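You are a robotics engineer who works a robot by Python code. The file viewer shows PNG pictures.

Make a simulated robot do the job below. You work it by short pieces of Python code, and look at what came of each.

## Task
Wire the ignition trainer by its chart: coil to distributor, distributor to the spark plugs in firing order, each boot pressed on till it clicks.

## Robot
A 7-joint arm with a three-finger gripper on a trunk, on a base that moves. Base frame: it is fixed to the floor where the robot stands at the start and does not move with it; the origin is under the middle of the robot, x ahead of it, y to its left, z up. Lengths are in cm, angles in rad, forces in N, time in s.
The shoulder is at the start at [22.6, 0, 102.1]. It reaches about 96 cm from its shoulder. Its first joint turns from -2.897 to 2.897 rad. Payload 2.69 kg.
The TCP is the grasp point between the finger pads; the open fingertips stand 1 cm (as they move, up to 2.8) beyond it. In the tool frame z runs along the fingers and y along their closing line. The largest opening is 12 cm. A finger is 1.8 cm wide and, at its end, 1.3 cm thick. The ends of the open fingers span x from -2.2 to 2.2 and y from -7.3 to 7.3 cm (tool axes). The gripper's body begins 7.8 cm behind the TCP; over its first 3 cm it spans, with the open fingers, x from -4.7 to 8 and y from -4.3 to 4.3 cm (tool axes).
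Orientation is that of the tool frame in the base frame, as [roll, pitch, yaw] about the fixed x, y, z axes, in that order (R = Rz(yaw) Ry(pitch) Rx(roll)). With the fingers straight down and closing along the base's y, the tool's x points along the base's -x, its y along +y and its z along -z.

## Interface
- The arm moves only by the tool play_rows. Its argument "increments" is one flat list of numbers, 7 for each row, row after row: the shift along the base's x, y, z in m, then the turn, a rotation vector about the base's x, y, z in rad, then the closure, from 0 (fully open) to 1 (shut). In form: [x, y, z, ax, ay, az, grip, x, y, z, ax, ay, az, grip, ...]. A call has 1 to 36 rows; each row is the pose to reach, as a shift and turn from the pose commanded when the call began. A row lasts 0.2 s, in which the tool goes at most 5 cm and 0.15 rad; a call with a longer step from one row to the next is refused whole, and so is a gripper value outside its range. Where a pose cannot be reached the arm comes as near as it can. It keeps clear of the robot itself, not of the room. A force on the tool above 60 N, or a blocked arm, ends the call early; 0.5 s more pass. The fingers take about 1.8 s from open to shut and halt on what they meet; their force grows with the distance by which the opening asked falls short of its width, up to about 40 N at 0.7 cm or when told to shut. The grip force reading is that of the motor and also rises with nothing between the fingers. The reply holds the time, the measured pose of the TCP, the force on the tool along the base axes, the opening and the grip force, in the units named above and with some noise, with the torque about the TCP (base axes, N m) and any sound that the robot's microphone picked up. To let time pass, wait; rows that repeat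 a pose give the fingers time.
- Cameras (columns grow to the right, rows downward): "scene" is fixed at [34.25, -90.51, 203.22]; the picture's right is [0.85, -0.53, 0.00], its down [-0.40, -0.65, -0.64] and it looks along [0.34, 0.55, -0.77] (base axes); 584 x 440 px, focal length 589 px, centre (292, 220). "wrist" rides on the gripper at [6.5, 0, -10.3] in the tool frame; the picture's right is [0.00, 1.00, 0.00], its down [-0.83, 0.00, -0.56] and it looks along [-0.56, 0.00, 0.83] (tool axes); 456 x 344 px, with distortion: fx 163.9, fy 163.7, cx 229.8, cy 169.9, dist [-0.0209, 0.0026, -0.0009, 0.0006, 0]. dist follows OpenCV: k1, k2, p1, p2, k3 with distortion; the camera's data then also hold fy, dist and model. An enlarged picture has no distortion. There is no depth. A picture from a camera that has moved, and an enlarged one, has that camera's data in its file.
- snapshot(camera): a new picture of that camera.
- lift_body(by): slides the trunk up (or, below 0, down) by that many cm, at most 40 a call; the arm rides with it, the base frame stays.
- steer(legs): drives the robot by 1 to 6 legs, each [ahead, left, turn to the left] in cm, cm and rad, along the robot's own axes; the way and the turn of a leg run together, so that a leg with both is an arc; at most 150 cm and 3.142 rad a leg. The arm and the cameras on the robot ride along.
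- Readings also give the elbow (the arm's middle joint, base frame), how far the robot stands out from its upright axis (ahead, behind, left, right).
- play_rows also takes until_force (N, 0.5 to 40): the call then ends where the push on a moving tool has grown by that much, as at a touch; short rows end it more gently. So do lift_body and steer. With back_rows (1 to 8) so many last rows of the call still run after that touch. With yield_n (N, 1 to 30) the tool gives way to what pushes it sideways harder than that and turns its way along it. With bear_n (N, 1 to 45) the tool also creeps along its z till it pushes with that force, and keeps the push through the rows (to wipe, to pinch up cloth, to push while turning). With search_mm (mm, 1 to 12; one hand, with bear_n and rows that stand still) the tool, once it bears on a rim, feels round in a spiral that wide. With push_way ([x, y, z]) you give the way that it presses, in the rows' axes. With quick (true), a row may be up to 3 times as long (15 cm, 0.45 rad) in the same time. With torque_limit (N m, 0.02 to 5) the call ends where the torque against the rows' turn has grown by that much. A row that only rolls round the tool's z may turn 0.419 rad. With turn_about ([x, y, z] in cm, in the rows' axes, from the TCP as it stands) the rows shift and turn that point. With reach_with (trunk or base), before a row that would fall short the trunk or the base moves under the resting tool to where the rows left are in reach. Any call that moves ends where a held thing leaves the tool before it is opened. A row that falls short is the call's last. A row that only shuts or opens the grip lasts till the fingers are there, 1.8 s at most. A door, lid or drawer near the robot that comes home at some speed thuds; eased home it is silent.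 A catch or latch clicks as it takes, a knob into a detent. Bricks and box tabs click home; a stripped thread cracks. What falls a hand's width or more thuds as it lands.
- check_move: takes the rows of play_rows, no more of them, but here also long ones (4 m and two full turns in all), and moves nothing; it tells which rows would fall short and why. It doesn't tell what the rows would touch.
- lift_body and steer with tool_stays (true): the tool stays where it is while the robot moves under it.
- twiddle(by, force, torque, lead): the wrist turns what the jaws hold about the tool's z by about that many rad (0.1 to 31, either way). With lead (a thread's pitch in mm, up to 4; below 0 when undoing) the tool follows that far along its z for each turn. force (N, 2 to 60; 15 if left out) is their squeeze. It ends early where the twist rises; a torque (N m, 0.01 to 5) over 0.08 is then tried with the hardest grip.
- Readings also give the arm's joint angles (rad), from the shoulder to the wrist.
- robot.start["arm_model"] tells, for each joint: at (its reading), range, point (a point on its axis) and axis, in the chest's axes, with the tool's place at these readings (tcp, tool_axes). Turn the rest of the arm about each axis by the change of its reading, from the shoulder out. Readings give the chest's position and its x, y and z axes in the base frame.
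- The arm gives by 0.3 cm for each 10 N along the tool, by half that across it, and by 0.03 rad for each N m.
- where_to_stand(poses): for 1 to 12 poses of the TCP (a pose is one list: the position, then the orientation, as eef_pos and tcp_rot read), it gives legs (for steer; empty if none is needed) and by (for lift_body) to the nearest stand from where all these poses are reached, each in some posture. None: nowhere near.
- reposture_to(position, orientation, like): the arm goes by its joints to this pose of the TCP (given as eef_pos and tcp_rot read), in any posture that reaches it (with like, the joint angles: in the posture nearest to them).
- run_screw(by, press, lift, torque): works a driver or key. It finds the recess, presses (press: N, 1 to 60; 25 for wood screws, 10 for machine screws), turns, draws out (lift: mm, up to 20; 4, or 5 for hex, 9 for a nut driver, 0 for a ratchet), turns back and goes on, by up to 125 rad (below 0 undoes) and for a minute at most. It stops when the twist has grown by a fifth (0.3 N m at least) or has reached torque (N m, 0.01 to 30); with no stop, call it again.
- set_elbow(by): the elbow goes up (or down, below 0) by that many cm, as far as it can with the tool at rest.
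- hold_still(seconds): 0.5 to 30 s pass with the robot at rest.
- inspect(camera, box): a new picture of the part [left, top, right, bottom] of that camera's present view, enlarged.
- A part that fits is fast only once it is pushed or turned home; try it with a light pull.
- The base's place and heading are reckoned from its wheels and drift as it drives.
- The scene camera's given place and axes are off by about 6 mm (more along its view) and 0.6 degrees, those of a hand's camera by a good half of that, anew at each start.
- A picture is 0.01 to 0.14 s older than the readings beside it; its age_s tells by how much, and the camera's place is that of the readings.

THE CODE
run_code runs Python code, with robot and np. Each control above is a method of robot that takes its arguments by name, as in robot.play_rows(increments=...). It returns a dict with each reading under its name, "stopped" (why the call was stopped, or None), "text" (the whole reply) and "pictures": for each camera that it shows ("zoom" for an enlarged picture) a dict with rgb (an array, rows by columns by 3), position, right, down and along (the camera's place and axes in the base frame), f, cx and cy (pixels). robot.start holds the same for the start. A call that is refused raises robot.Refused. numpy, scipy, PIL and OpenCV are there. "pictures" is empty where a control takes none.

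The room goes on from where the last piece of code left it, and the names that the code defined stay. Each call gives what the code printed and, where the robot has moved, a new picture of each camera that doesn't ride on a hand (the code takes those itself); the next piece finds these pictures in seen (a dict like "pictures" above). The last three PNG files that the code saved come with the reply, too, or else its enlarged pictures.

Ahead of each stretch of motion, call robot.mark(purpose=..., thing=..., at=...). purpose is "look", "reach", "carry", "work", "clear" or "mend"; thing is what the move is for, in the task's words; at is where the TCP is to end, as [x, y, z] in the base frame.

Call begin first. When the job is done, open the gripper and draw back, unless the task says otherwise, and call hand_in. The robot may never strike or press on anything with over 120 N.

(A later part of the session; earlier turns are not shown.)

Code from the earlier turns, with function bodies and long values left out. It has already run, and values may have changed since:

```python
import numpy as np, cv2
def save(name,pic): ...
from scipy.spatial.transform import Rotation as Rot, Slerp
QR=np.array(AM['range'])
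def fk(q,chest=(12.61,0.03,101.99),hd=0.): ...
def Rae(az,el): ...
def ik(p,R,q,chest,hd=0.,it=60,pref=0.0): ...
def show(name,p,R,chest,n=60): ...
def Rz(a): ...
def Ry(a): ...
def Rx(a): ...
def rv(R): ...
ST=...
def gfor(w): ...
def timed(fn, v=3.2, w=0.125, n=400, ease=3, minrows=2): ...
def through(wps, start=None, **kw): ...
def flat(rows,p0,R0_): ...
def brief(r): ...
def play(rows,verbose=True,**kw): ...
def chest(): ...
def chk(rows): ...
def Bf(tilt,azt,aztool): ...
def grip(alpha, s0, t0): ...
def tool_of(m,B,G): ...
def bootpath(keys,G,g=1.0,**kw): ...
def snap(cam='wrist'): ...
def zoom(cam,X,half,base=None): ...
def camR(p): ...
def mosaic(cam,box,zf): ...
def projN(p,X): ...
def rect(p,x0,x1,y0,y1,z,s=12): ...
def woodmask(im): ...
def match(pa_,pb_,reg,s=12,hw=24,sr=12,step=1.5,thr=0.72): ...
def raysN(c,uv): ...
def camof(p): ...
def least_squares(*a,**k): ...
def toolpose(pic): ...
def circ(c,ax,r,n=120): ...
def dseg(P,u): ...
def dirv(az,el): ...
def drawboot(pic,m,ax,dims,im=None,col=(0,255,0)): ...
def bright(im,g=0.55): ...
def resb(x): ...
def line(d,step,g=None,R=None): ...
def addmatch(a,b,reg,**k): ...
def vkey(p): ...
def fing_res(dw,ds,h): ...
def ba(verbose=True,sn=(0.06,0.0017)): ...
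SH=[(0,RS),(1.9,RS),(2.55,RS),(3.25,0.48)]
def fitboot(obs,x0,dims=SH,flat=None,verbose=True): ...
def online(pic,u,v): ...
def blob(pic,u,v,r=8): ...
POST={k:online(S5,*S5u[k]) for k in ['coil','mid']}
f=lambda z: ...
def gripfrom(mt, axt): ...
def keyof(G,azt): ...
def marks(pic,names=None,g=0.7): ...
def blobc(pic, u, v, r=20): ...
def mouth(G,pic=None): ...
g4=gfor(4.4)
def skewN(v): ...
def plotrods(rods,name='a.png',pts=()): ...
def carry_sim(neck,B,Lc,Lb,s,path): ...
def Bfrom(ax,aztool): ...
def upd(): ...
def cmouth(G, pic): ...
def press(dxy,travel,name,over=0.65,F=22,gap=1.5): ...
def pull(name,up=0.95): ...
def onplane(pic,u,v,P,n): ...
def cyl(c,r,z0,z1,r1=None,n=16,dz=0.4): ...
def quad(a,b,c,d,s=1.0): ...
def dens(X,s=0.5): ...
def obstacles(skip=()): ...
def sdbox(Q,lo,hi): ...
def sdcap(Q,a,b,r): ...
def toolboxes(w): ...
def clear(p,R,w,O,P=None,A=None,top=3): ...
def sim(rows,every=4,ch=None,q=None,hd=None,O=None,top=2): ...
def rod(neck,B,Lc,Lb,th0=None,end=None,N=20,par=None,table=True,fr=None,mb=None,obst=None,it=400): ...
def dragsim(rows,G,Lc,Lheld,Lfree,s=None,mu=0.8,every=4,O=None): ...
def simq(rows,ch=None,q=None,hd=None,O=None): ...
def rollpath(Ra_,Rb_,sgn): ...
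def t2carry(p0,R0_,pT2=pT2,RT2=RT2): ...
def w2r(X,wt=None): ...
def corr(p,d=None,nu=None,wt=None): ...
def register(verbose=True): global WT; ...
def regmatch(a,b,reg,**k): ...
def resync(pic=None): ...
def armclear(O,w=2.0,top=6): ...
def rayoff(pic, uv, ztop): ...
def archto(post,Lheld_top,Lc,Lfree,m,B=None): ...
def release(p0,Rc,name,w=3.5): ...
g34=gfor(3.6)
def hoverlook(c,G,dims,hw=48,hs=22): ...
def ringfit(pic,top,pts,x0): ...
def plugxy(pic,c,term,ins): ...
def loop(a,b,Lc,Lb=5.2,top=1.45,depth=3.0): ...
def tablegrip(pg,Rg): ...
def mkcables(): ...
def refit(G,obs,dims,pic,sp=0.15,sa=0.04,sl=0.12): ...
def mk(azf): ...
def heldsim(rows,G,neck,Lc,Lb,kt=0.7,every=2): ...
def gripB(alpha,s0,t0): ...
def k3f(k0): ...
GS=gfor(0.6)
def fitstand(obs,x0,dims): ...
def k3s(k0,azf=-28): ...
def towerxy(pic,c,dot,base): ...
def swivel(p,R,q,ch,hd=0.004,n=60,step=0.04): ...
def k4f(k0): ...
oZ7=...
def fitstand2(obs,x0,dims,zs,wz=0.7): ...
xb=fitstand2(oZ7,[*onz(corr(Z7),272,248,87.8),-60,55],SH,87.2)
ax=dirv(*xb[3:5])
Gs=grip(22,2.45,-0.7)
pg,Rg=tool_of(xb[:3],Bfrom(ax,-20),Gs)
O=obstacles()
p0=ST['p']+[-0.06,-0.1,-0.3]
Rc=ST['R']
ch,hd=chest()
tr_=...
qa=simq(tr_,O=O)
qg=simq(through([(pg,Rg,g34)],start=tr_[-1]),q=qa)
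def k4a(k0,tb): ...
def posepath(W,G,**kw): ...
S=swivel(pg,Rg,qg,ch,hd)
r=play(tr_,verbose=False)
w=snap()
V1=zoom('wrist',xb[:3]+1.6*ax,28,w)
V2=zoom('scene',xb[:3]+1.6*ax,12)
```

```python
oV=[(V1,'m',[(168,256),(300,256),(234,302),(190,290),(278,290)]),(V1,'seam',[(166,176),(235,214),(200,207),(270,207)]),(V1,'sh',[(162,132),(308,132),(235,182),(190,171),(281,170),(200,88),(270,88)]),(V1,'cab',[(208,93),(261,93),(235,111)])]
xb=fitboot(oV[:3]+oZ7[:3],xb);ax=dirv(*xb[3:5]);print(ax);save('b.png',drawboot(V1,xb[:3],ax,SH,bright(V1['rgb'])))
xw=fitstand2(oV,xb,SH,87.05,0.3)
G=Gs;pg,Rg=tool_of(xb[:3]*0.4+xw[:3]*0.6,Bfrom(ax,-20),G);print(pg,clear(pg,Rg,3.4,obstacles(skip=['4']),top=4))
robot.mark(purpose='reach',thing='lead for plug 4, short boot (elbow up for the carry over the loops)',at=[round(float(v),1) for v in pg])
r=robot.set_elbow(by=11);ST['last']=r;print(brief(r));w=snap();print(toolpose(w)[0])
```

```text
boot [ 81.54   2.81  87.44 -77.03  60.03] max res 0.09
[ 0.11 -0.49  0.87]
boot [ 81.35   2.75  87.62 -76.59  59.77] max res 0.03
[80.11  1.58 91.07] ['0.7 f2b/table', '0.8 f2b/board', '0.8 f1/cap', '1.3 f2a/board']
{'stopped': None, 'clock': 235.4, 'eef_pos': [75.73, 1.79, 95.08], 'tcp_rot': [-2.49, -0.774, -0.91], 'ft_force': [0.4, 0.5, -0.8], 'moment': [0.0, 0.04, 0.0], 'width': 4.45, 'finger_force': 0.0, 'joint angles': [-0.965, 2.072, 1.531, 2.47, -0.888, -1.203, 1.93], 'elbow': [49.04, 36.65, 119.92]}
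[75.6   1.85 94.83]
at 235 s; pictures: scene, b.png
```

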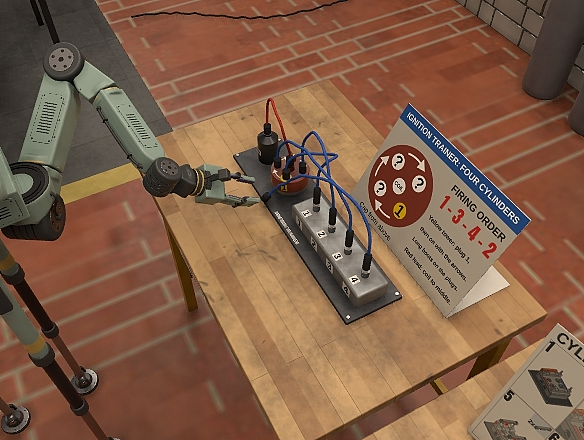

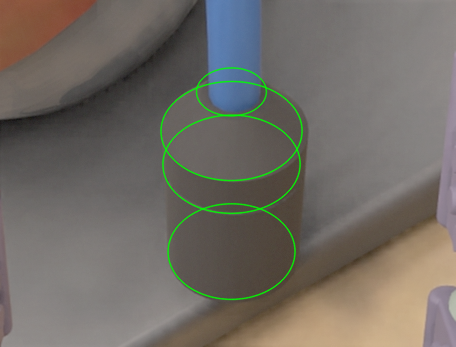

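```python
g33=gfor(3.3)
rr=through([(pg-Rg[:,2]*2.8,Rg,g34),(pg,Rg,g33)],v=1.2)
r=play(rr,verbose=False,until_force=5);print(r['stopped'],r['ft_force'])
r=play([(ST['p'],Rg,GS)]*2,verbose=False);print(brief(r))
w=snap();V3=zoom('wrist',[230,155],36,w);m,a=mouth(G,w);print(m);save('a.png',np.hstack([drawboot(V3,m,a,SH,bright(V3['rgb'])),bright(V3['rgb'],0.45)]))
```

```text
None [-1.1, 0.2, -0.2]
{'stopped': None, 'clock': 239.7, 'eef_pos': [80.21, 1.53, 91.19], 'tcp_rot': [-2.507, -0.774, -0.895], 'ft_force': [-0.2, 0.1, 0.1], 'moment': [0.02, -0.01, 0.01], 'width': 2.02, 'finger_force': 39.6, 'joint angles': [-0.888, 1.878, 1.627, 2.351, -0.754, -1.239, 2.033], 'elbow': [52.39, 37.02, 113.2]}
[81.4   2.81 87.57]
at 240 s; pictures: scene, a.png
```

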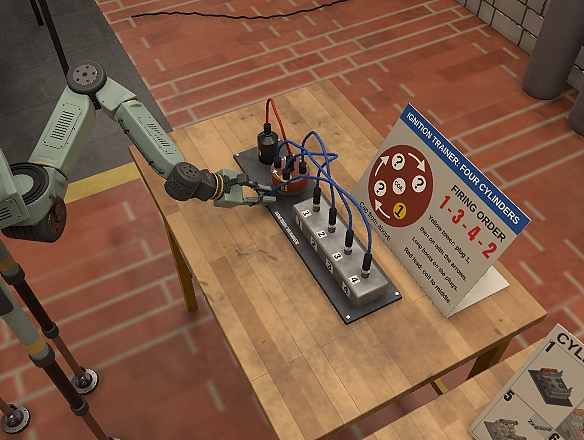

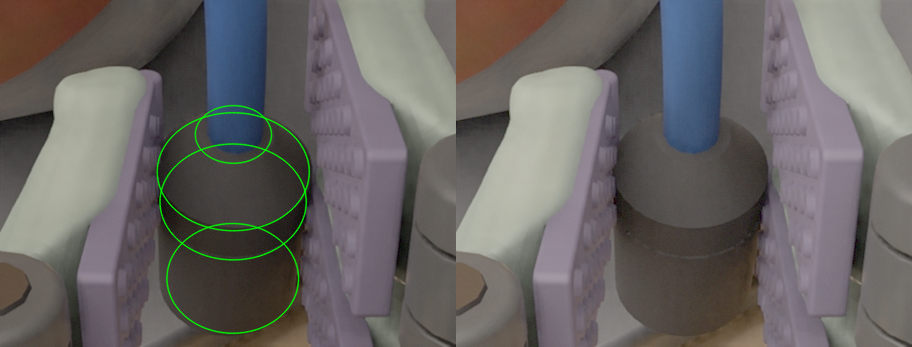

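```python
G=refit(G,[(V3,'m',[(160,277),(296,277),(228,332),(183,317),(273,317)]),(V3,'seam',[(234,256),(195,247),(275,247)]),(V3,'sh',[(159,170),(312,170),(236,227),(190,215),(283,215)]),(V3,'cab',[(207,132),(264,132),(235,154)])],SH,V3)
def ctl(rows,q,ch,hd,k=0.25,mg=0.3,sub=2):
    q=np.array(q,float);T=[];pp,RR,_,_=fk(q,ch,hd);prev=(pp,RR)
    for p,R,g in rows:
        for s_ in range(1,sub+1):
            pi=prev[0]+(p-prev[0])*s_/sub;Ri=Rot.from_rotvec(rv(R@prev[1].T)*s_/sub).as_matrix()@prev[1]
            pp,RR,P,A=fk(q,ch,hd);J=np.vstack([np.cross(A,pp-P).T/30,A.T]);nv=np.linalg.svd(J)[2][-1]
            gq=-np.maximum(0,q-(QR[:,1]-mg))+np.maximum(0,QR[:,0]+mg-q);q=np.clip(q+k*nv*(nv@gq),QR[:,0],QR[:,1])
            q,ok,P=ik(pi,Ri,q,ch,hd,it=25)
        prev=(p,R);T.append(np.r_[q,P[3],ok])
    return np.array(T)
ch,hd=chest();qn=np.array(ST['last']['joint angles']);k0=keyof(G,-77);m0_=np.array(k0[:3]);B0_=Bf(*k0[3:])
for tb in (10,16,22,28):
    W=[(m0_,B0_),([80.6,2.3,92],Bf(22,-80,-21)),([78.5,1,100],Bf(tb*0.6,150,-38)),([77.5,1,106],Bf(tb,122,-58)),([77,0,112],Bf(tb*0.4,100,-80)),([77,0,116],Bf(6,-85,-95))]
    ra=posepath(W,G,v=2.2,w=0.11);T=ctl(ra,qn,ch,hd)
    print('tb',tb,'ok',T[:,-1].all(),'J7 max %.2f'%T[:,6].max(),'J5 range',T[:,4].min().round(2),T[:,4].max().round(2),'step %.2f'%np.abs(np.diff(T[:,:7],axis=0)).max(),'elbow min %.0f'%T[:,9].min(),'end',T[-1,:10])
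    if tb==16: print(T[::2,:10])
```

```text
shift [ 0.05 -0.06 -0.05] deg [-0.32  1.88] max 1.0
tb 10 ok True J7 max 2.41 J5 range -1.22 0.02 step 0.42 elbow min 106 end [ -1.01   2.14   1.44   1.43   0.02   1.31   1.15  47.05  36.48 121.99]
tb 16 ok True J7 max 2.28 J5 range -1.06 0.01 step 0.31 elbow min 104 end [ -1.01   2.14   1.44   1.43   0.01   1.31   1.16  46.98  36.42 122.13]
[[ -0.9    1.87   1.61   2.36  -0.76  -1.24   2.02  52.19  37.62 112.9 ]
 [ -0.98   1.85   1.51   2.4   -0.78  -1.2    1.99  50.18  39.59 112.42]
 [ -1.13   1.76   1.42   2.45  -0.75  -1.02   2.02  46.29  43.12 109.74]
 [ -1.25   1.65   1.39   2.48  -0.7   -0.81   2.06  42.6   45.69 105.74]
 [ -1.35   1.6    1.38   2.45  -0.78  -0.53   2.15  39.26  47.09 103.87]
 [ -1.44   1.82   1.45   2.35  -1.03  -0.06   2.28  35.96  46.76 111.6 ]
 [ -1.45   2.16   1.58   2.19  -0.96   0.46   2.1   35.17  42.01 122.29]
 [ -1.37   2.16   1.54   1.99  -0.54   0.68   1.65  37.41  41.23 122.51]
 [ -1.25   2.16   1.5    1.78  -0.28   0.91   1.39  40.71  39.87 122.62]
 [ -1.1    2.16   1.48   1.55  -0.1    1.17   1.23  44.62  37.65 122.7 ]
 [ -1.01   2.14   1.44   1.43   0.01   1.31   1.16  46.98  36.42 122.13]]
tb 22 ok True J7 max 2.17 J5 range -0.82 0.0 step 0.23 elbow min 102 end [ -1.02   2.15   1.45   1.43   0.     1.31   1.16  46.92  36.35 122.27]
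tb 28 ok True J7 max 2.10 J5 range -0.78 0.0 step 0.19 elbow min 99 end [ -1.02   2.15   1.45   1.43   0.     1.31   1.16  46.91  36.34 122.29]
at 240 s; pictures: none, as the robot has not moved
```

```python
import inspect as _i
tb=20
k0=keyof(G,-77); print(np.round(k0,1))
W=[(np.array(k0[:3]),Bf(*k0[3:])),([80.6,2.3,92],Bf(22,-80,-21)),([78.5,1,100],Bf(tb*0.6,150,-38)),([77.5,1,106],Bf(tb,122,-58)),([77,0,112],Bf(tb*0.4,100,-80)),([77,0,116],Bf(6,-85,-95))]
ra=posepath(W,G,v=2.2,w=0.11)
print(len(ra), type(ra[0]), ra[0])
O=obstacles(skip=['T4','4'])
out=simq(ra,O=O)
print(type(out))
print(chk(ra))
```

```text
[ 81.4   2.8  87.6  31.7 -78.5 -21. ]
22 <class 'tuple'> (array([80.  ,  1.59, 91.58]), array([[ 0.45, -0.36,  0.82],
       [-0.54, -0.84, -0.08],
       [ 0.71, -0.41, -0.57]]), 0.95)
 n 22 fail [] 
  first [-0.9   1.87  1.61  2.36 -0.76 -1.24  2.02] 
  last  [-1.02  2.16  1.47  1.43 -0.02  1.31  1.18] elbow [ 47.  36. 123.] 
  min   [-1.45  1.55  1.4   1.43 -0.94 -1.24  1.18] 
  max   [-0.9   2.16  1.61  2.49 -0.02  1.31  2.23] max step 0.25
  clear ['1.2 f2b/board@0', '1.3 f1/cap@0', '1.5 f2b/table@0', '2.2 f2a/board@0', '3.4 f2a/cap@2', '3.8 f1/T1@2', '4.0 f2b/cap@2']
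<class 'numpy.ndarray'>
would fall short: row 14 (row 14: the arm would meet the robot's body; short by 0.7 cm and 0.035 rad; another posture of the arm reaches the last pose; with reach_with the robot looks for a place from which the rows are in reach)
None
at 240 s; pictures: scene
```

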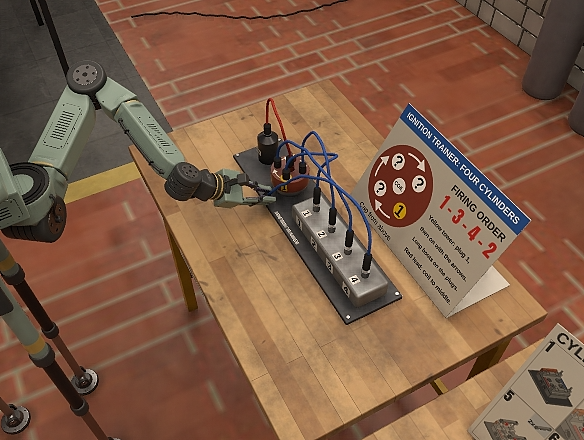

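```python
ch=chest()
print(ch if not isinstance(ch,tuple) else [np.round(c,2) for c in ch])
for i,(q_,row) in enumerate(zip(out,ra)) if out.ndim==2 else []:
    print(i+1,np.round(row[0],1),np.round(q_,2))
print(out.shape)
```

```text
[array([ 18.24,  12.63, 102.3 ]), np.float64(0.0)]
(7,)
at 240 s; pictures: none, as the robot has not moved
```

```python
r=ST['last']; print([k for k in r.keys()])
ch,hd=chest()
q0=np.array(r['joints']) if 'joints' in r else None
print(q0)
res=ctl(ra[:3],q0,ch,hd)
print(type(res),len(res),[np.shape(x) for x in res] if len(res)<5 else np.shape(res[0]))
```

```text
['stopped', 'text', 'clock', 'eef_pos', 'tcp_rot', 'ft_force', 'mean force', 'moment', 'width', 'finger_force', 'joint angles', 'elbow', "joints allow a turn about the tool's z of", 'trunk travel left (down, up)', 'robot x, y, heading', 'stands out', 'chest position', 'chest axes', 'pictures']
None
Traceback (most recent call last):
  File "code121", line 6, in <module>
    res=ctl(ra[:3],q0,ch,hd)
  File "code117", line 4, in ctl
    q=np.array(q,float);T=[];pp,RR,_,_=fk(q,ch,hd);prev=(pp,RR)
                                       ~~^^^^^^^^^
  File "code8", line 12, in fk
    Ri=rotm(JA[i],q[i]-Q0[i]); t=t+R@(JP[i]-Ri@JP[i]); R=R@Ri
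                  ~^^^
IndexError: too many indices for array: array is 0-dimensional, but 1 were indexed
at 240 s; pictures: none, as the robot has not moved
```

```python
q0=np.array(r['joint angles']); print(q0, r['stands out'], r['chest position'], r['trunk travel left (down, up)'])
q=q0.copy()
res=ctl(ra,q0,ch,hd)
print(type(res),len(res))
for i,t in enumerate(res if len(res)>5 else res[0]):
    print(i+1,np.round(ra[i][0],1),[np.round(x,2) for x in t] if isinstance(t,tuple) else np.round(t,2))
```

```text
[-0.89  1.88  1.63  2.35 -0.75 -1.24  2.03] [78.0, 30.6, 31.6, 30.6] [18.24, 12.63, 102.3] [-60.1, 1.2]
<class 'numpy.ndarray'> 22
1 [80.   1.6 91.6] [ -0.9    1.87   1.61   2.36  -0.76  -1.24   2.02  52.19  37.61 112.9
   1.  ]
2 [79.7  1.6 93. ] [ -0.93   1.87   1.57   2.38  -0.77  -1.23   2.    51.48  38.32 112.8
   1.  ]
3 [79.3  1.6 94.9] [ -0.98   1.85   1.51   2.4   -0.78  -1.2    1.99  50.23  39.54 112.44
   1.  ]
4 [78.7  1.7 96.7] [ -1.06   1.82   1.45   2.43  -0.77  -1.12   2.    48.32  41.34 111.43
   1.  ]
5 [78.2  1.8 98.1] [ -1.13   1.76   1.43   2.46  -0.73  -1.03   2.01  46.45  43.03 109.7
   1.  ]
6 [77.7  2.  99.2] [ -1.19   1.7    1.41   2.48  -0.69  -0.93   2.02  44.64  44.47 107.61
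   1.  ]
7 [ 77.3   2.1 100.2] [ -1.25   1.64   1.41   2.49  -0.65  -0.83   2.04  42.86  45.61 105.41
   1.  ]
8 [ 76.9   2.3 101.3] [ -1.3    1.59   1.41   2.49  -0.64  -0.71   2.07  41.15  46.44 103.43
   1.  ]
9 [ 76.5   2.4 102.6] [ -1.34   1.55   1.4    2.47  -0.66  -0.58   2.1   39.57  47.02 102.3
   1.  ]
10 [ 76.3   2.7 104.1] [ -1.39   1.58   1.41   2.44  -0.74  -0.41   2.14  38.09  47.47 103.07
   1.  ]
11 [ 76.2   3.  105.4] [ -1.42   1.65   1.43   2.39  -0.83  -0.2    2.19  36.77  47.66 105.69
   1.  ]
12 [ 76.    3.3 106.8] [ -1.45   1.78   1.48   2.33  -0.89   0.04   2.2   35.86  47.17 110.04
   1.  ]
13 [ 76.    3.5 108.4] [ -1.45   1.92   1.53   2.25  -0.89   0.28   2.15  35.6   45.8  114.81
   1.  ]
14 [ 76.1   3.3 110.3] [ -1.44   2.06   1.56   2.16  -0.84   0.47   2.03  35.9   43.63 119.36
   1.  ]
15 [ 76.2   3.  111.8] [ -1.4    2.16   1.58   2.07  -0.76   0.63   1.89  36.61  41.58 122.36
   1.  ]
16 [ 76.4   2.7 113.2] [ -1.36   2.16   1.56   1.97  -0.57   0.72   1.69  37.83  41.13 122.46
   1.  ]
17 [ 76.6   2.4 114.5] [ -1.31   2.16   1.54   1.87  -0.42   0.82   1.53  39.32  40.53 122.53
   1.  ]
18 [ 76.7   2.1 115.9] [ -1.25   2.16   1.51   1.77  -0.29   0.94   1.41  40.97  39.77 122.59
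   1.  ]
19 [ 76.9   1.9 117.3] [ -1.18   2.16   1.5    1.65  -0.19   1.06   1.31  42.82  38.78 122.64
   1.  ]
20 [ 77.1   1.7 118.5] [ -1.1    2.16   1.48   1.54  -0.11   1.18   1.24  44.75  37.58 122.68
   1.  ]
21 [ 77.2   1.5 119.3] [ -1.04   2.16   1.47   1.46  -0.04   1.28   1.19  46.2   36.55 122.69
   1.  ]
22 [ 77.2   1.5 119.6] [ -1.02   2.15   1.45   1.43   0.     1.31   1.16  46.94  36.37 122.23
   1.  ]
at 240 s; pictures: none, as the robot has not moved
```

```python
import io,contextlib
def chks(rows):
    b=io.StringIO()
    with contextlib.redirect_stdout(b): chk(rows)
    return b.getvalue().strip()[:150]
def mkW(tb,dx,dy,ze=116,azend=-95):
    return [(np.array(k0[:3]),Bf(*k0[3:])),([80.6,2.3,92],Bf(22,-80,-21)),([78.5+dx*0.6,1+dy*0.5,100],Bf(tb*0.6,150,-38)),([77.5+dx,1+dy,106],Bf(tb,122,-58)),([77+dx,0+dy,112],Bf(tb*0.4,100,-80)),([77+dx,0+dy,ze],Bf(6,-85,azend))]
for tb in (14,20,26):
  for dx,dy in ((0,0),(2,0),(0,-4),(2,-4),(3,-7)):
    rr=posepath(mkW(tb,dx,dy),G,v=2.2,w=0.11)
    T=ctl(rr,q0,ch,hd)
    print(tb,dx,dy,len(rr),'J1min %.2f'%T[:,0].min(),'J5min %.2f'%T[:,4].min(),np.round(T[-1,:7],2),chks(rr))
```

```text
14 0 0 21 J1min -1.47 J5min -1.13 [-1.01  2.14  1.44  1.43  0.01  1.31  1.15] would fall short: row 12 (row 12: the arm would meet the robot's body; short by 1.0 cm and 0.07 rad; another posture of the arm reaches the last pose;
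14 2 0 21 J1min -1.41 J5min -1.14 [-0.95  2.14  1.49  1.34  0.01  1.34  1.17] would fall short: row 12 (row 12: the arm would meet the robot's body; short by 1.0 cm and 0.07 rad; another posture of the arm reaches the last pose;
14 0 -4 21 J1min -1.37 J5min -1.13 [-0.95  2.14  1.43  1.45  0.04  1.23  1.11] would fall short: row 13 (row 13: the arm would meet the robot's body; short by 1.5 cm and 0.087 rad; another posture of the arm reaches the last pose
14 2 -4 21 J1min -1.33 J5min -1.13 [-0.89  2.14  1.48  1.37  0.04  1.27  1.12] would fall short: row 13 (row 13: the arm would meet the robot's body; short by 1.5 cm and 0.087 rad; another posture of the arm reaches the last pose
14 3 -7 21 J1min -1.23 J5min -1.10 [-0.81  2.14  1.5   1.33  0.05  1.24  1.1 ] every row is in reach
20 0 0 22 J1min -1.45 J5min -0.89 [-1.02  2.15  1.45  1.43  0.    1.31  1.16] would fall short: row 14 (row 14: the arm would meet the robot's body; short by 0.7 cm and 0.035 rad; another posture of the arm reaches the last pose
20 2 0 22 J1min -1.41 J5min -0.89 [-0.95  2.15  1.5   1.34  0.    1.34  1.18] would fall short: row 15 (row 15: the arm would meet the robot's body; short by 0.5 cm and 0.035 rad; another posture of the arm reaches the last pose
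20 0 -4 22 J1min -1.35 J5min -0.86 [-0.96  2.15  1.44  1.45  0.03  1.23  1.11] would fall short: row 16 (row 16: the arm would meet the robot's body; short by 1.3 cm and 0.087 rad; another posture of the arm reaches the last pose
20 2 -4 22 J1min -1.32 J5min -0.86 [-0.89  2.15  1.49  1.37  0.02  1.27  1.13] every row is in reach
20 3 -7 22 J1min -1.22 J5min -0.85 [-0.81  2.15  1.51  1.33  0.04  1.24  1.11] every row is in reach
26 0 0 23 J1min -1.44 J5min -0.78 [-1.02  2.15  1.45  1.43  0.    1.31  1.16] every row is in reach
26 2 0 23 J1min -1.40 J5min -0.78 [-0.95  2.15  1.5   1.34 -0.    1.34  1.18] every row is in reach
26 0 -4 23 J1min -1.34 J5min -0.78 [-0.96  2.15  1.44  1.45  0.03  1.23  1.11] every row is in reach
26 2 -4 23 J1min -1.31 J5min -0.78 [-0.89  2.15  1.49  1.37  0.02  1.27  1.13] every row is in reach
26 3 -7 23 J1min -1.23 J5min -0.78 [-0.81  2.15  1.51  1.33  0.04  1.24  1.11] every row is in reach
at 240 s; pictures: scene
```

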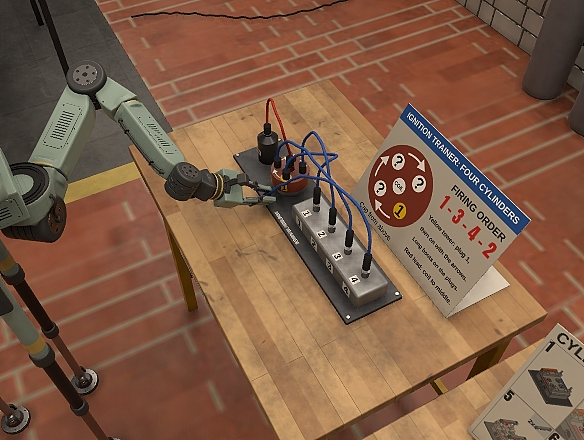

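```python
print({k:np.round(v,1) for k,v in POST.items()})
for tb,dx,dy in ((24,0,-3),(24,1,-4),(26,0,-4)):
    rr=posepath(mkW(tb,dx,dy),G,v=2.2,w=0.11)
    print(tb,dx,dy,chks(rr))
    simq(rr[3:],q=ctl(rr,q0,ch,hd)[2,:7],O=O)
    try:
        hs=heldsim(rr,G,POST['P4']+[0,0,2.2],49.7,3.25,1.0)
        print(type(hs))
    except Exception as e: print('heldsim',e)
```

```text
{'coil': array([90.2, 16.2, 98.4]), 'mid': array([89.6,  3.2, 97.5]), 'P1': array([ 89.1, -10.7,  98.1]), 'P2': array([ 88.7, -18.2,  98.1]), 'P3': array([ 88.4, -25.7,  98.1]), 'P4': array([ 88. , -33.2,  98.1]), 'T1': array([87.1,  0.9, 96.1]), 'T2': array([92. ,  0.7, 96.1]), 'T3': array([87.4,  5.7, 96.1]), 'T4': array([92.2,  5.5, 96.1])}
24 0 -3 would fall short: row 17 (row 17: the arm would meet the robot's body; short by 1.3 cm and 0.105 rad; another posture of the arm reaches the last pose
 n 19 fail [] 
  first [-1.06  1.81  1.45  2.43 -0.76 -1.11  1.99] 
  last  [-0.97  2.16  1.45  1.45  0.    1.25  1.14] elbow [ 48.  35. 123.] 
  min   [-1.37  1.5   1.42  1.45 -0.77 -1.11  1.14] 
  max   [-0.97  2.16  1.56  2.5   0.    1.25  2.13] max step 0.21
  clear ['3.3 f1/cap@0', '4.2 f1/T1@0', '4.7 f2a/cap@0', '4.7 f2b/cap@0', '5.6 f1/cable_1@2', '6.3 f1/T3@2', '7.2 f1/cable_3@4']
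kt 1.0 twist deg 22 x 77.0 88.0 top 126.0
<class 'list'>
24 1 -4 every row is in reach
 n 19 fail [] 
  first [-1.06  1.81  1.45  2.43 -0.76 -1.11  1.99] 
  last  [-0.93  2.16  1.48  1.41  0.01  1.25  1.14] elbow [ 49.  34. 123.] 
  min   [-1.33  1.5   1.42  1.41 -0.76 -1.11  1.14] 
  max   [-0.93  2.16  1.58  2.49  0.01  1.25  2.12] max step 0.21
  clear ['3.2 f1/cap@0', '4.2 f1/T1@0', '4.6 f2a/cap@0', '4.7 f2b/cap@0', '5.4 f1/cable_1@2', '6.2 f1/T3@2', '6.7 f1/cable_3@8']
kt 1.0 twist deg 20 x 78.0 88.0 top 126.3
<class 'list'>
26 0 -4 every row is in reach
 n 20 fail [] 
  first [-1.05  1.81  1.46  2.43 -0.76 -1.12  1.99] 
  last  [-0.96  2.16  1.45  1.45  0.01  1.23  1.13] elbow [ 48.  35. 123.] 
  min   [-1.34  1.47  1.43  1.45 -0.76 -1.12  1.13] 
  max   [-0.96  2.16  1.56  2.51  0.01  1.23  2.09] max step 0.19
  clear ['3.2 f1/cap@0', '4.2 f1/T1@0', '4.6 f2a/cap@0', '4.6 f2b/cap@0', '5.6 f1/cable_1@2', '7.3 f1/cable_3@4', '8.2 body/cable_red@14']
kt 1.0 twist deg 23 x 77.0 88.0 top 126.2
<class 'list'>
at 240 s; pictures: scene
```

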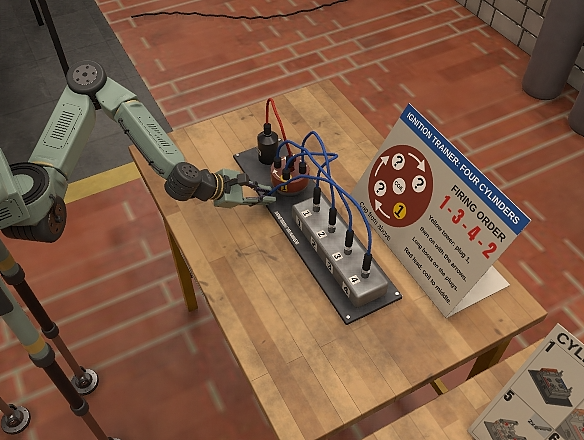

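```python
z=robot.inspect(camera='scene',box=[225,100,405,300])
w=robot.snapshot(camera='wrist')
from PIL import Image
Image.fromarray(z['pictures']['zoom']['rgb']).resize((900,1000),Image.LANCZOS).save('a.png')
Image.fromarray(w['pictures']['wrist']['rgb']).resize((912,688),Image.LANCZOS).save('b.png')
print(z['pictures']['zoom']['rgb'].shape)
```

```text
(440, 584, 3)
at 240 s; pictures: a.png, b.png
```

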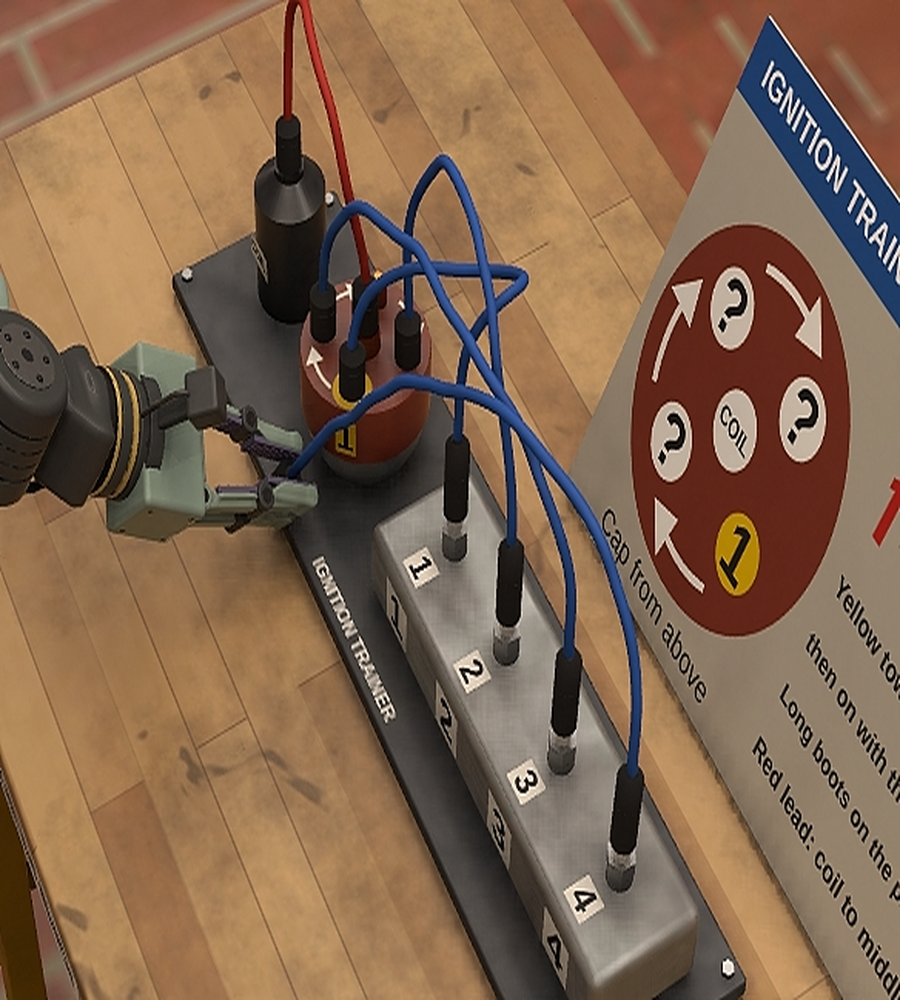

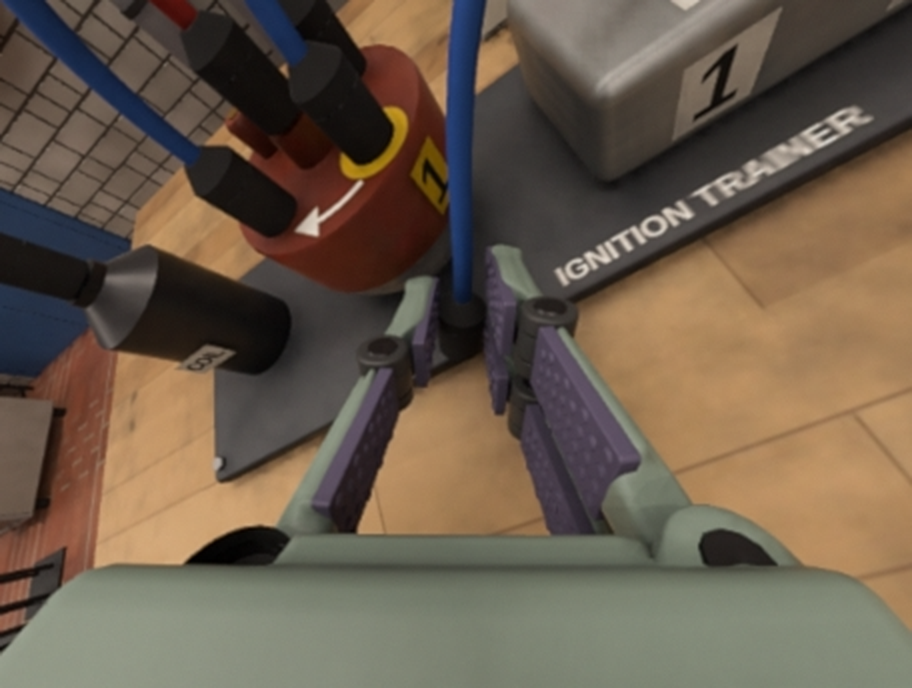

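```python
ra=posepath(mkW(26,0,-4),G,v=2.2,w=0.11)
robot.mark(purpose='carry',thing='short boot of the lead for plug 4',at=[float(x) for x in ra[-1][0]])
r=play(ra)
print(r['joint angles'],r['elbow'],r['stopped'])
m,a=mouth(G); print(np.round(m,2),np.round(a,2))
```

```text
clock: 245.2
eef_pos: [77.32, -2.6, 119.64]
tcp_rot: [3.045, -1.09, -1.556]
ft_force: [0.7, 0.1, -0.6]
moment: [0.03, -0.01, 0.03]
width: 2.02
finger_force: 39.6
joint angles: [-0.946, 2.114, 1.407, 1.456, 0.075, 1.229, 1.086]
elbow: [48.7, 35.7, 121.78]
joints allow a turn about the tool's z of: [2.443, -4.014]
trunk travel left (down, up): [-60.1, 1.2]
robot x, y, heading: [5.59, 12.86, 0.004]
stands out: [78.8, 30.6, 30.6, 30.6]
chest position: [18.2, 12.63, 102.56]
chest axes: [[1.0, 0.0057, 0.0001], [-0.0057, 1.0, 0.0], [-0.0001, 0.0, 1.0]]
off [ 0.1  -0.07  0.07] ang 0.006
[-0.946, 2.114, 1.407, 1.456, 0.075, 1.229, 1.086] [48.7, 35.7, 121.78] None
[ 77.14  -4.06 116.06] [ 0.01 -0.1   0.99]
at 245 s; pictures: scene
```

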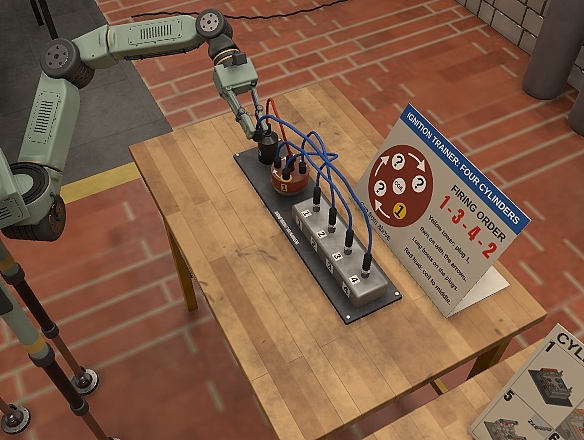

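```python
q1=np.array(r['joint angles']); ch,hd=chest()
c4=POST['T4']+[-0.12,-0.12,0]
m0,a0=mouth(G); kk=keyof(G,-85); print(np.round(kk,1))
def descent(sh,az=-126,start=None):
    m=np.array(kk[:3])+[sh[0],sh[1],0]
    W=[(m,Bf(*kk[3:])),([96,3.5,113],Bf(6,-85,-105)),([97,5,106],Bf(6,-85,az+6)),([94.8,6.4,100],Bf(3,-85,az)),([c4[0]+0.3,c4[1]+0.15,98.2],Bf(0,-85,az)),([c4[0],c4[1],c4[2]+1.5],Bf(0,-85,az))]
    return W
sav=(ST['p'].copy(),ST['R'].copy())
for sh in ((15.5,4),(15.5,8),(15.5,11),(18,8),(13,8)):
    ST['p']=sav[0]+[sh[0],sh[1],0]
    rows=posepath(descent(sh),G,v=2.0,w=0.1)
    ST['p']=sav[0].copy()
    ch2=ch+[sh[0],sh[1],0]
    T=ctl(rows,q1,ch2,hd)
    print(sh,len(rows),'ok',T[:,10].min(),'end',np.round(T[-1,:10],2),'elb zmin %.1f'%T[:,9].min())
    simq(rows,ch=ch2,q=q1,hd=hd,O=O)
```

```text
[ 77.  -4. 116.   6. -85. -95.]
Traceback (most recent call last):
  File "code127", line 15, in <module>
    T=ctl(rows,q1,ch2,hd)
  File "code117", line 4, in ctl
    q=np.array(q,float);T=[];pp,RR,_,_=fk(q,ch,hd);prev=(pp,RR)
                                       ~~^^^^^^^^^
  File "code8", line 11, in fk
    P.append(R@JP[i]+t);A.append(R@JA[i])
             ~~~~~~~^~
ValueError: operands could not be broadcast together with shapes (3,) (6,)
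at 245 s; pictures: none, as the robot has not moved
```

```python
ch=np.array(ch,float); print(ST['p'],sav[0])
for sh in ((15.5,4),(15.5,8),(15.5,11),(18,8),(13,8)):
    ST['p']=sav[0]+[sh[0],sh[1],0]
    try:
        rows=posepath(descent(sh),G,v=2.0,w=0.1)
    finally:
        ST['p']=sav[0].copy()
    ch2=ch+[sh[0],sh[1],0]
    T=ctl(rows,q1,ch2,hd)
    print(sh,len(rows),'ok',T[:,10].min(),'end',np.round(T[-1,:10],2),'elb zmin %.1f'%T[:,9].min())
    simq(rows,ch=ch2,q=q1,hd=hd,O=O)
```

```text
[ 77.22  -2.53 119.57] [ 77.22  -2.53 119.57]
(15.5, 4) 15 ok 1.0 end [ -0.73   1.67   1.52   1.21   0.29   1.74   1.51  72.6   38.07 106.41] elb zmin 106.4
 n 15 fail [] 
  first [-0.94  2.1   1.41  1.44  0.08  1.25  1.09] 
  last  [-0.73  1.7   1.55  1.21  0.26  1.73  1.53] elbow [ 73.  38. 107.] 
  min   [-0.94  1.7   1.41  0.89  0.08  1.25  1.09] 
  max   [-0.57  2.1   1.56  1.44  0.26  1.87  1.53] max step 0.11
  clear ['1.7 f2a/cable_3@14', '1.8 f2a/cable_red@14', '2.0 f2b/mid@14', '2.3 f2b/cable_3@14', '5.3 f2a/cable_2@10', '5.5 f1/cable_2@10', '5.8 f2b/cable_red@10']
(15.5, 8) 15 ok 1.0 end [ -0.68   1.67   1.51   1.23   0.3    1.67   1.48  73.71  40.51 106.31] elb zmin 106.3
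 n 15 fail [] 
  first [-0.93  2.1   1.41  1.43  0.08  1.25  1.09] 
  last  [-0.68  1.7   1.56  1.23  0.26  1.66  1.51] elbow [ 74.  40. 107.] 
  min   [-0.93  1.7   1.41  0.92  0.08  1.25  1.09] 
  max   [-0.53  2.1   1.57  1.43  0.26  1.8   1.51] max step 0.10
  clear ['1.7 f2a/cable_3@14', '1.8 f2a/cable_red@14', '2.0 f2b/mid@14', '2.3 f2b/cable_3@14', '5.3 f2a/cable_2@10', '5.5 f1/cable_2@10', '5.7 f2b/cable_red@10']
(15.5, 11) 15 ok 1.0 end [ -0.63   1.66   1.5    1.24   0.31   1.62   1.46  74.59  42.15 106.07] elb zmin 106.1
 n 15 fail [] 
  first [-0.93  2.11  1.41  1.44  0.08  1.24  1.08] 
  last  [-0.63  1.71  1.56  1.24  0.25  1.61  1.5 ] elbow [ 74.  42. 107.] 
  min   [-0.93  1.71  1.41  0.93  0.08  1.24  1.08] 
  max   [-0.48  2.11  1.57  1.44  0.25  1.75  1.5 ] max step 0.11
  clear ['1.7 f2a/cable_3@14', '1.8 f2a/cable_red@14', '2.0 f2b/mid@14', '2.3 f2b/cable_3@14', '5.3 f2a/cable_2@10', '5.6 f1/cable_2@10', '5.8 f2b/cable_red@10']
(18, 8) 14 ok 1.0 end [ -0.75   1.67   1.5    1.36   0.3    1.61   1.46  74.79  42.52 106.22] elb zmin 106.2
 n 14 fail [] 
  first [-0.93  2.1   1.41  1.44  0.08  1.26  1.09] 
  last  [-0.75  1.71  1.55  1.36  0.25  1.6   1.49] elbow [ 75.  42. 107.] 
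  min   [-0.93  1.71  1.41  1.09  0.08  1.26  1.09] 
  max   [-0.62  2.1   1.55  1.44  0.25  1.72  1.49] max step 0.09
  clear ['1.7 f2a/cable_3@13', '1.8 f2a/cable_red@13', '2.0 f2b/mid@13', '2.3 f2b/cable_3@13', '4.8 f1/cable_2@10', '4.9 f2b/cable_red@10', '5.6 f2a/cable_2@8']
(13, 8) 16 ok 1.0 end [ -0.6    1.67   1.53   1.08   0.3    1.74   1.51  72.63  38.15 106.43] elb zmin 106.4
 n 16 fail [] 
  first [-0.93  2.11  1.41  1.43  0.08  1.25  1.08] 
  last  [-0.6   1.7   1.57  1.08  0.26  1.73  1.53] elbow [ 73.  38. 107.] 
  min   [-0.93  1.7   1.41  0.7   0.08  1.25  1.08] 
  max   [-0.41  2.11  1.59  1.43  0.26  1.9   1.53] max step 0.13
  clear ['1.7 f2a/cable_3@15', '1.8 f2a/cable_red@15', '2.0 f2b/mid@15', '2.3 f2b/cable_3@15', '4.8 f1/cable_2@12', '4.9 f2b/cable_red@12', '5.6 f2a/cable_2@10']
at 245 s; pictures: none, as the robot has not moved
```

```python
robot.mark(purpose='carry',thing='short boot of the lead for plug 4',at=[92.8,3.4,119.6])
r=robot.steer(legs=[[15.5,6,0]])
print(r['stopped'],r['eef_pos'],r['tcp_rot'],r['ft_force'],r['robot x, y, heading'],r['joint angles'],r['width'])
ST['last']=r; resync()
z=robot.inspect(camera='scene',box=[215,40,455,300])
w=robot.snapshot(camera='wrist')
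Image.fromarray(z['pictures']['zoom']['rgb']).resize((1168,880),Image.LANCZOS).save('a.png')
Image.fromarray(w['pictures']['wrist']['rgb']).resize((912,688),Image.LANCZOS).save('b.png')
```

```text
None [92.52, 3.24, 119.61] [3.043, -1.09, -1.552] [0.1, -0.2, -1.0] [20.69, 18.58, 0.005] [-0.944, 2.115, 1.407, 1.452, 0.073, 1.23, 1.084] 2.02
at 247 s; pictures: scene, a.png, b.png
```

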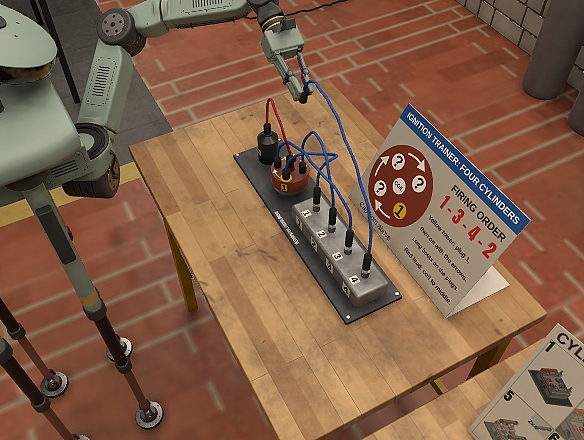

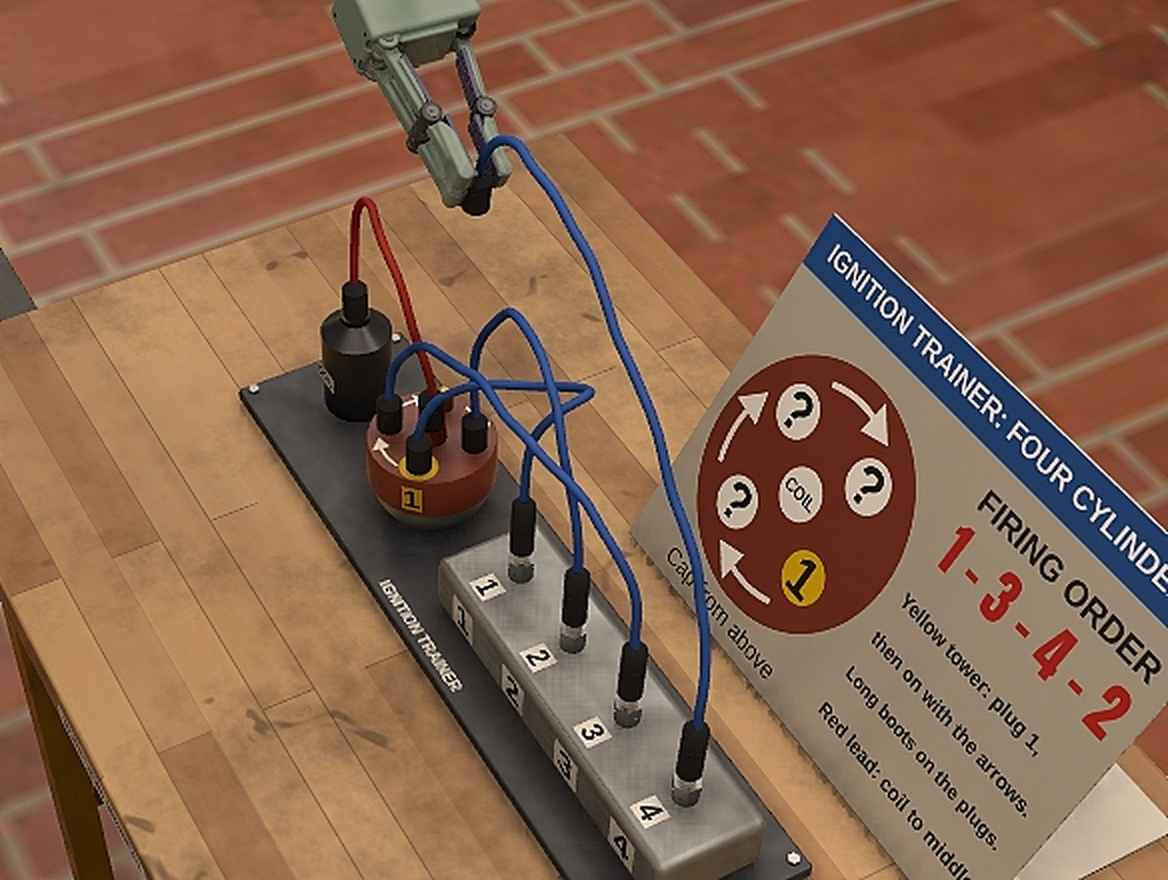

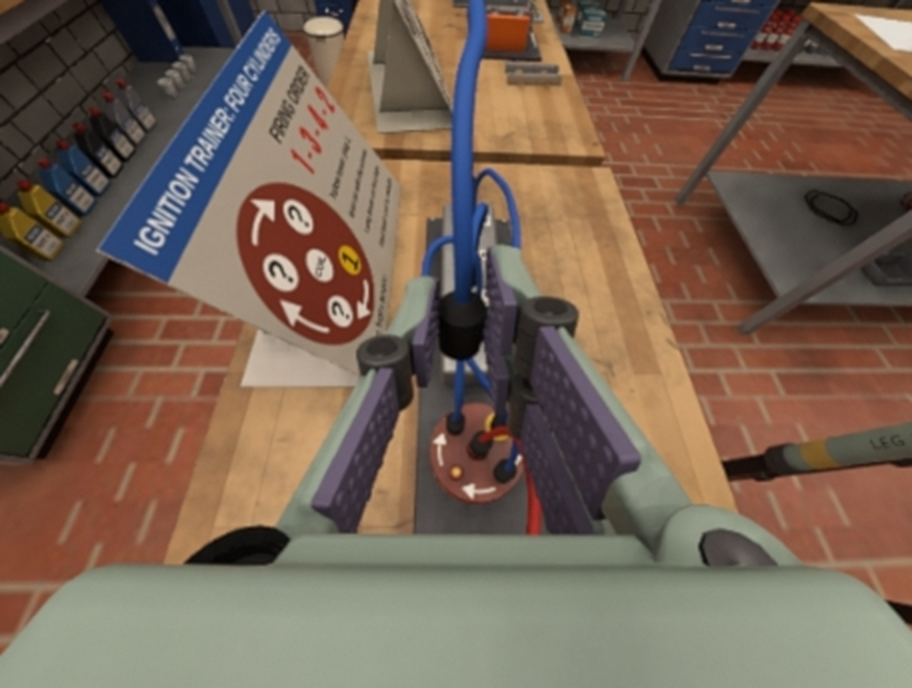

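```python
Xz=zoom('wrist',POST['T4'],22)
pic=Xz if isinstance(Xz,dict) and 'rgb' in Xz else Xz
print(type(pic), pic.keys() if isinstance(pic,dict) else None)
Image.fromarray(pic['rgb']).resize((912,688),Image.LANCZOS).save('a.png')
print(pic['rgb'].shape,pic['f'],pic['cx'],pic['cy'])
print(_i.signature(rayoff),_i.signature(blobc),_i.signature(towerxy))
print(ST['p'])
```

```text
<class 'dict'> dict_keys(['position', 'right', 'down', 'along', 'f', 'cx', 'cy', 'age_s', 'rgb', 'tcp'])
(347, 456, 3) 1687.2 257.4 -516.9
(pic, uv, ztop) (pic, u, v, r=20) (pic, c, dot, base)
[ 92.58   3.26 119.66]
at 247 s; pictures: a.png
```

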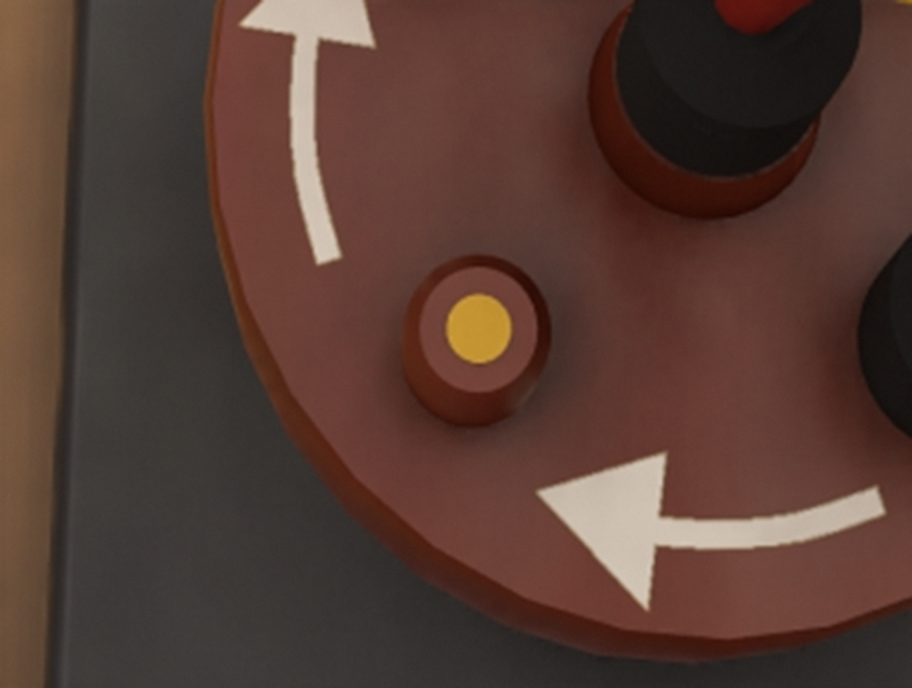

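```python
uv=blobc(pic,239,164); print(uv)
t4=rayoff(pic,uv,96.05); print(np.round(t4,2), np.round(POST['T4'],2), np.round(pic['position'],1))
```

```text
(np.float64(238.85469107551486), np.float64(165.21052631578948))
[92.1   5.42 96.05] [92.18  5.53 96.09] [ 93.6   9.4 130.2]
at 247 s; pictures: none, as the robot has not moved
```

```python
c4=np.array([t4[0],t4[1],96.09])
kk=keyof(G,-85); print(np.round(kk,1))
az=-126
W=[(np.array(kk[:3]),Bf(*kk[3:])),([94.6,4.8,112],Bf(5,-85,-108)),([95.0,6.6,105],Bf(3,-85,az+3)),([93.5,6.4,100],Bf(1,-85,az)),([c4[0]+0.25,c4[1]+0.2,98.3],Bf(0,-85,az)),([c4[0],c4[1],c4[2]+1.5],Bf(0,-85,az))]
rb=posepath(W,G,v=1.8,w=0.1)
r=ST['last']; q1=np.array(r['joint angles']); ch,hd=chest(); ch=np.array(ch)
T=ctl(rb,q1,ch,hd); print(len(rb),T[:,10].min(),np.round(T[-1,:10],2))
simq(rb,O=O); simq(rb[:-4],O=O)
print(chks(rb))
hs=heldsim(rb,G,POST['P4']+[0,0,2.2],49.7,3.25,1.0)
print(np.round([np.linalg.norm(rb[i+1][0]-rb[i][0]) for i in range(len(rb)-1)],1))
```

```text
[ 92.4   1.8 116.1   5.9 -85.7 -94.8]
15 1.0 [ -0.69   1.67   1.52   1.2    0.3    1.71   1.5   73.02  38.95 106.32]
 n 15 fail [] 
  first [-0.93  2.1   1.41  1.43  0.08  1.25  1.09] 
  last  [-0.7   1.69  1.55  1.2   0.27  1.71  1.52] elbow [ 73.  39. 107.] 
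  min   [-0.93  1.69  1.41  0.98  0.08  1.25  1.09] 
  max   [-0.61  2.1   1.55  1.43  0.27  1.83  1.52] max step 0.09
  clear ['1.8 f2a/cable_3@14', '1.8 f2a/cable_red@14', '2.1 f2b/mid@14', '2.3 f2b/cable_3@14', '5.1 f1/cable_2@10', '5.1 f2b/cable_red@10', '5.9 k2/cable_red@4']
 n 11 fail [] 
  first [-0.93  2.1   1.41  1.43  0.08  1.25  1.09] 
  last  [-0.63  1.76  1.54  1.04  0.24  1.81  1.48] elbow [ 74.  37. 109.] 
  min   [-0.93  1.76  1.41  0.98  0.08  1.25  1.09] 
  max   [-0.61  2.1   1.54  1.43  0.24  1.83  1.48] max step 0.09
  clear ['4.2 f2a/cable_red@10', '5.1 f1/cable_2@10', '5.1 f2b/cable_red@10', '5.2 f2a/cable_3@10', '5.9 k2/cable_red@4', '7.6 f2b/cable_2@0']
every row is in reach
kt 1.0 twist deg 89 x 88.0 92.1 top 111.8
[1.2 1.6 1.7 1.7 1.7 1.7 1.7 1.7 1.7 1.7 1.7 1.6 1.2 0.4]
at 247 s; pictures: scene
```

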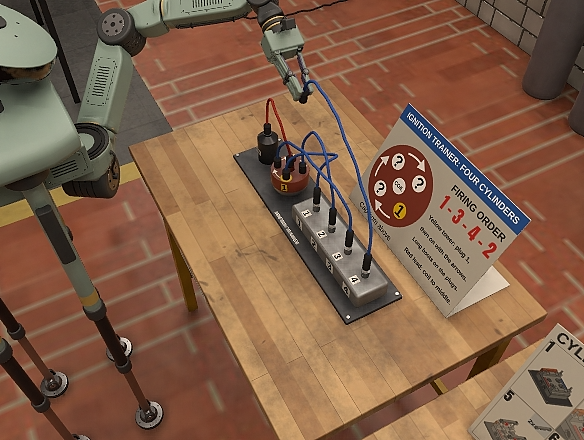

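```python
robot.mark(purpose='carry',thing='short boot of the lead for plug 4 to its distributor tower',at=[float(x) for x in rb[-1][0]])
r=play(rb,verbose=False)
print(r['stopped'],r['eef_pos'],r['ft_force'],r['joint angles'],r['elbow'],r['width'])
X1,X2=hoverlook(c4,G,SH)
```

```text
None [93.16, 6.99, 101.11] [1.2, 0.0, -0.4] [-0.695, 1.667, 1.503, 1.204, 0.305, 1.717, 1.484] [73.11, 38.82, 105.98] 2.02
mouth [92.07  5.55 97.59] [ 0.   -0.01  1.  ] post [92.1   5.42 96.09]
mid [266.67  41.01]
T2 [126.63  55.08]
T3 [401.31 109.53]
T4 [230.22 198.85]
mid [316.58 396.49]
T3 [151.57 413.37]
T4 [368.11 331.91]
at 251 s; pictures: scene, a.png, b.png
```

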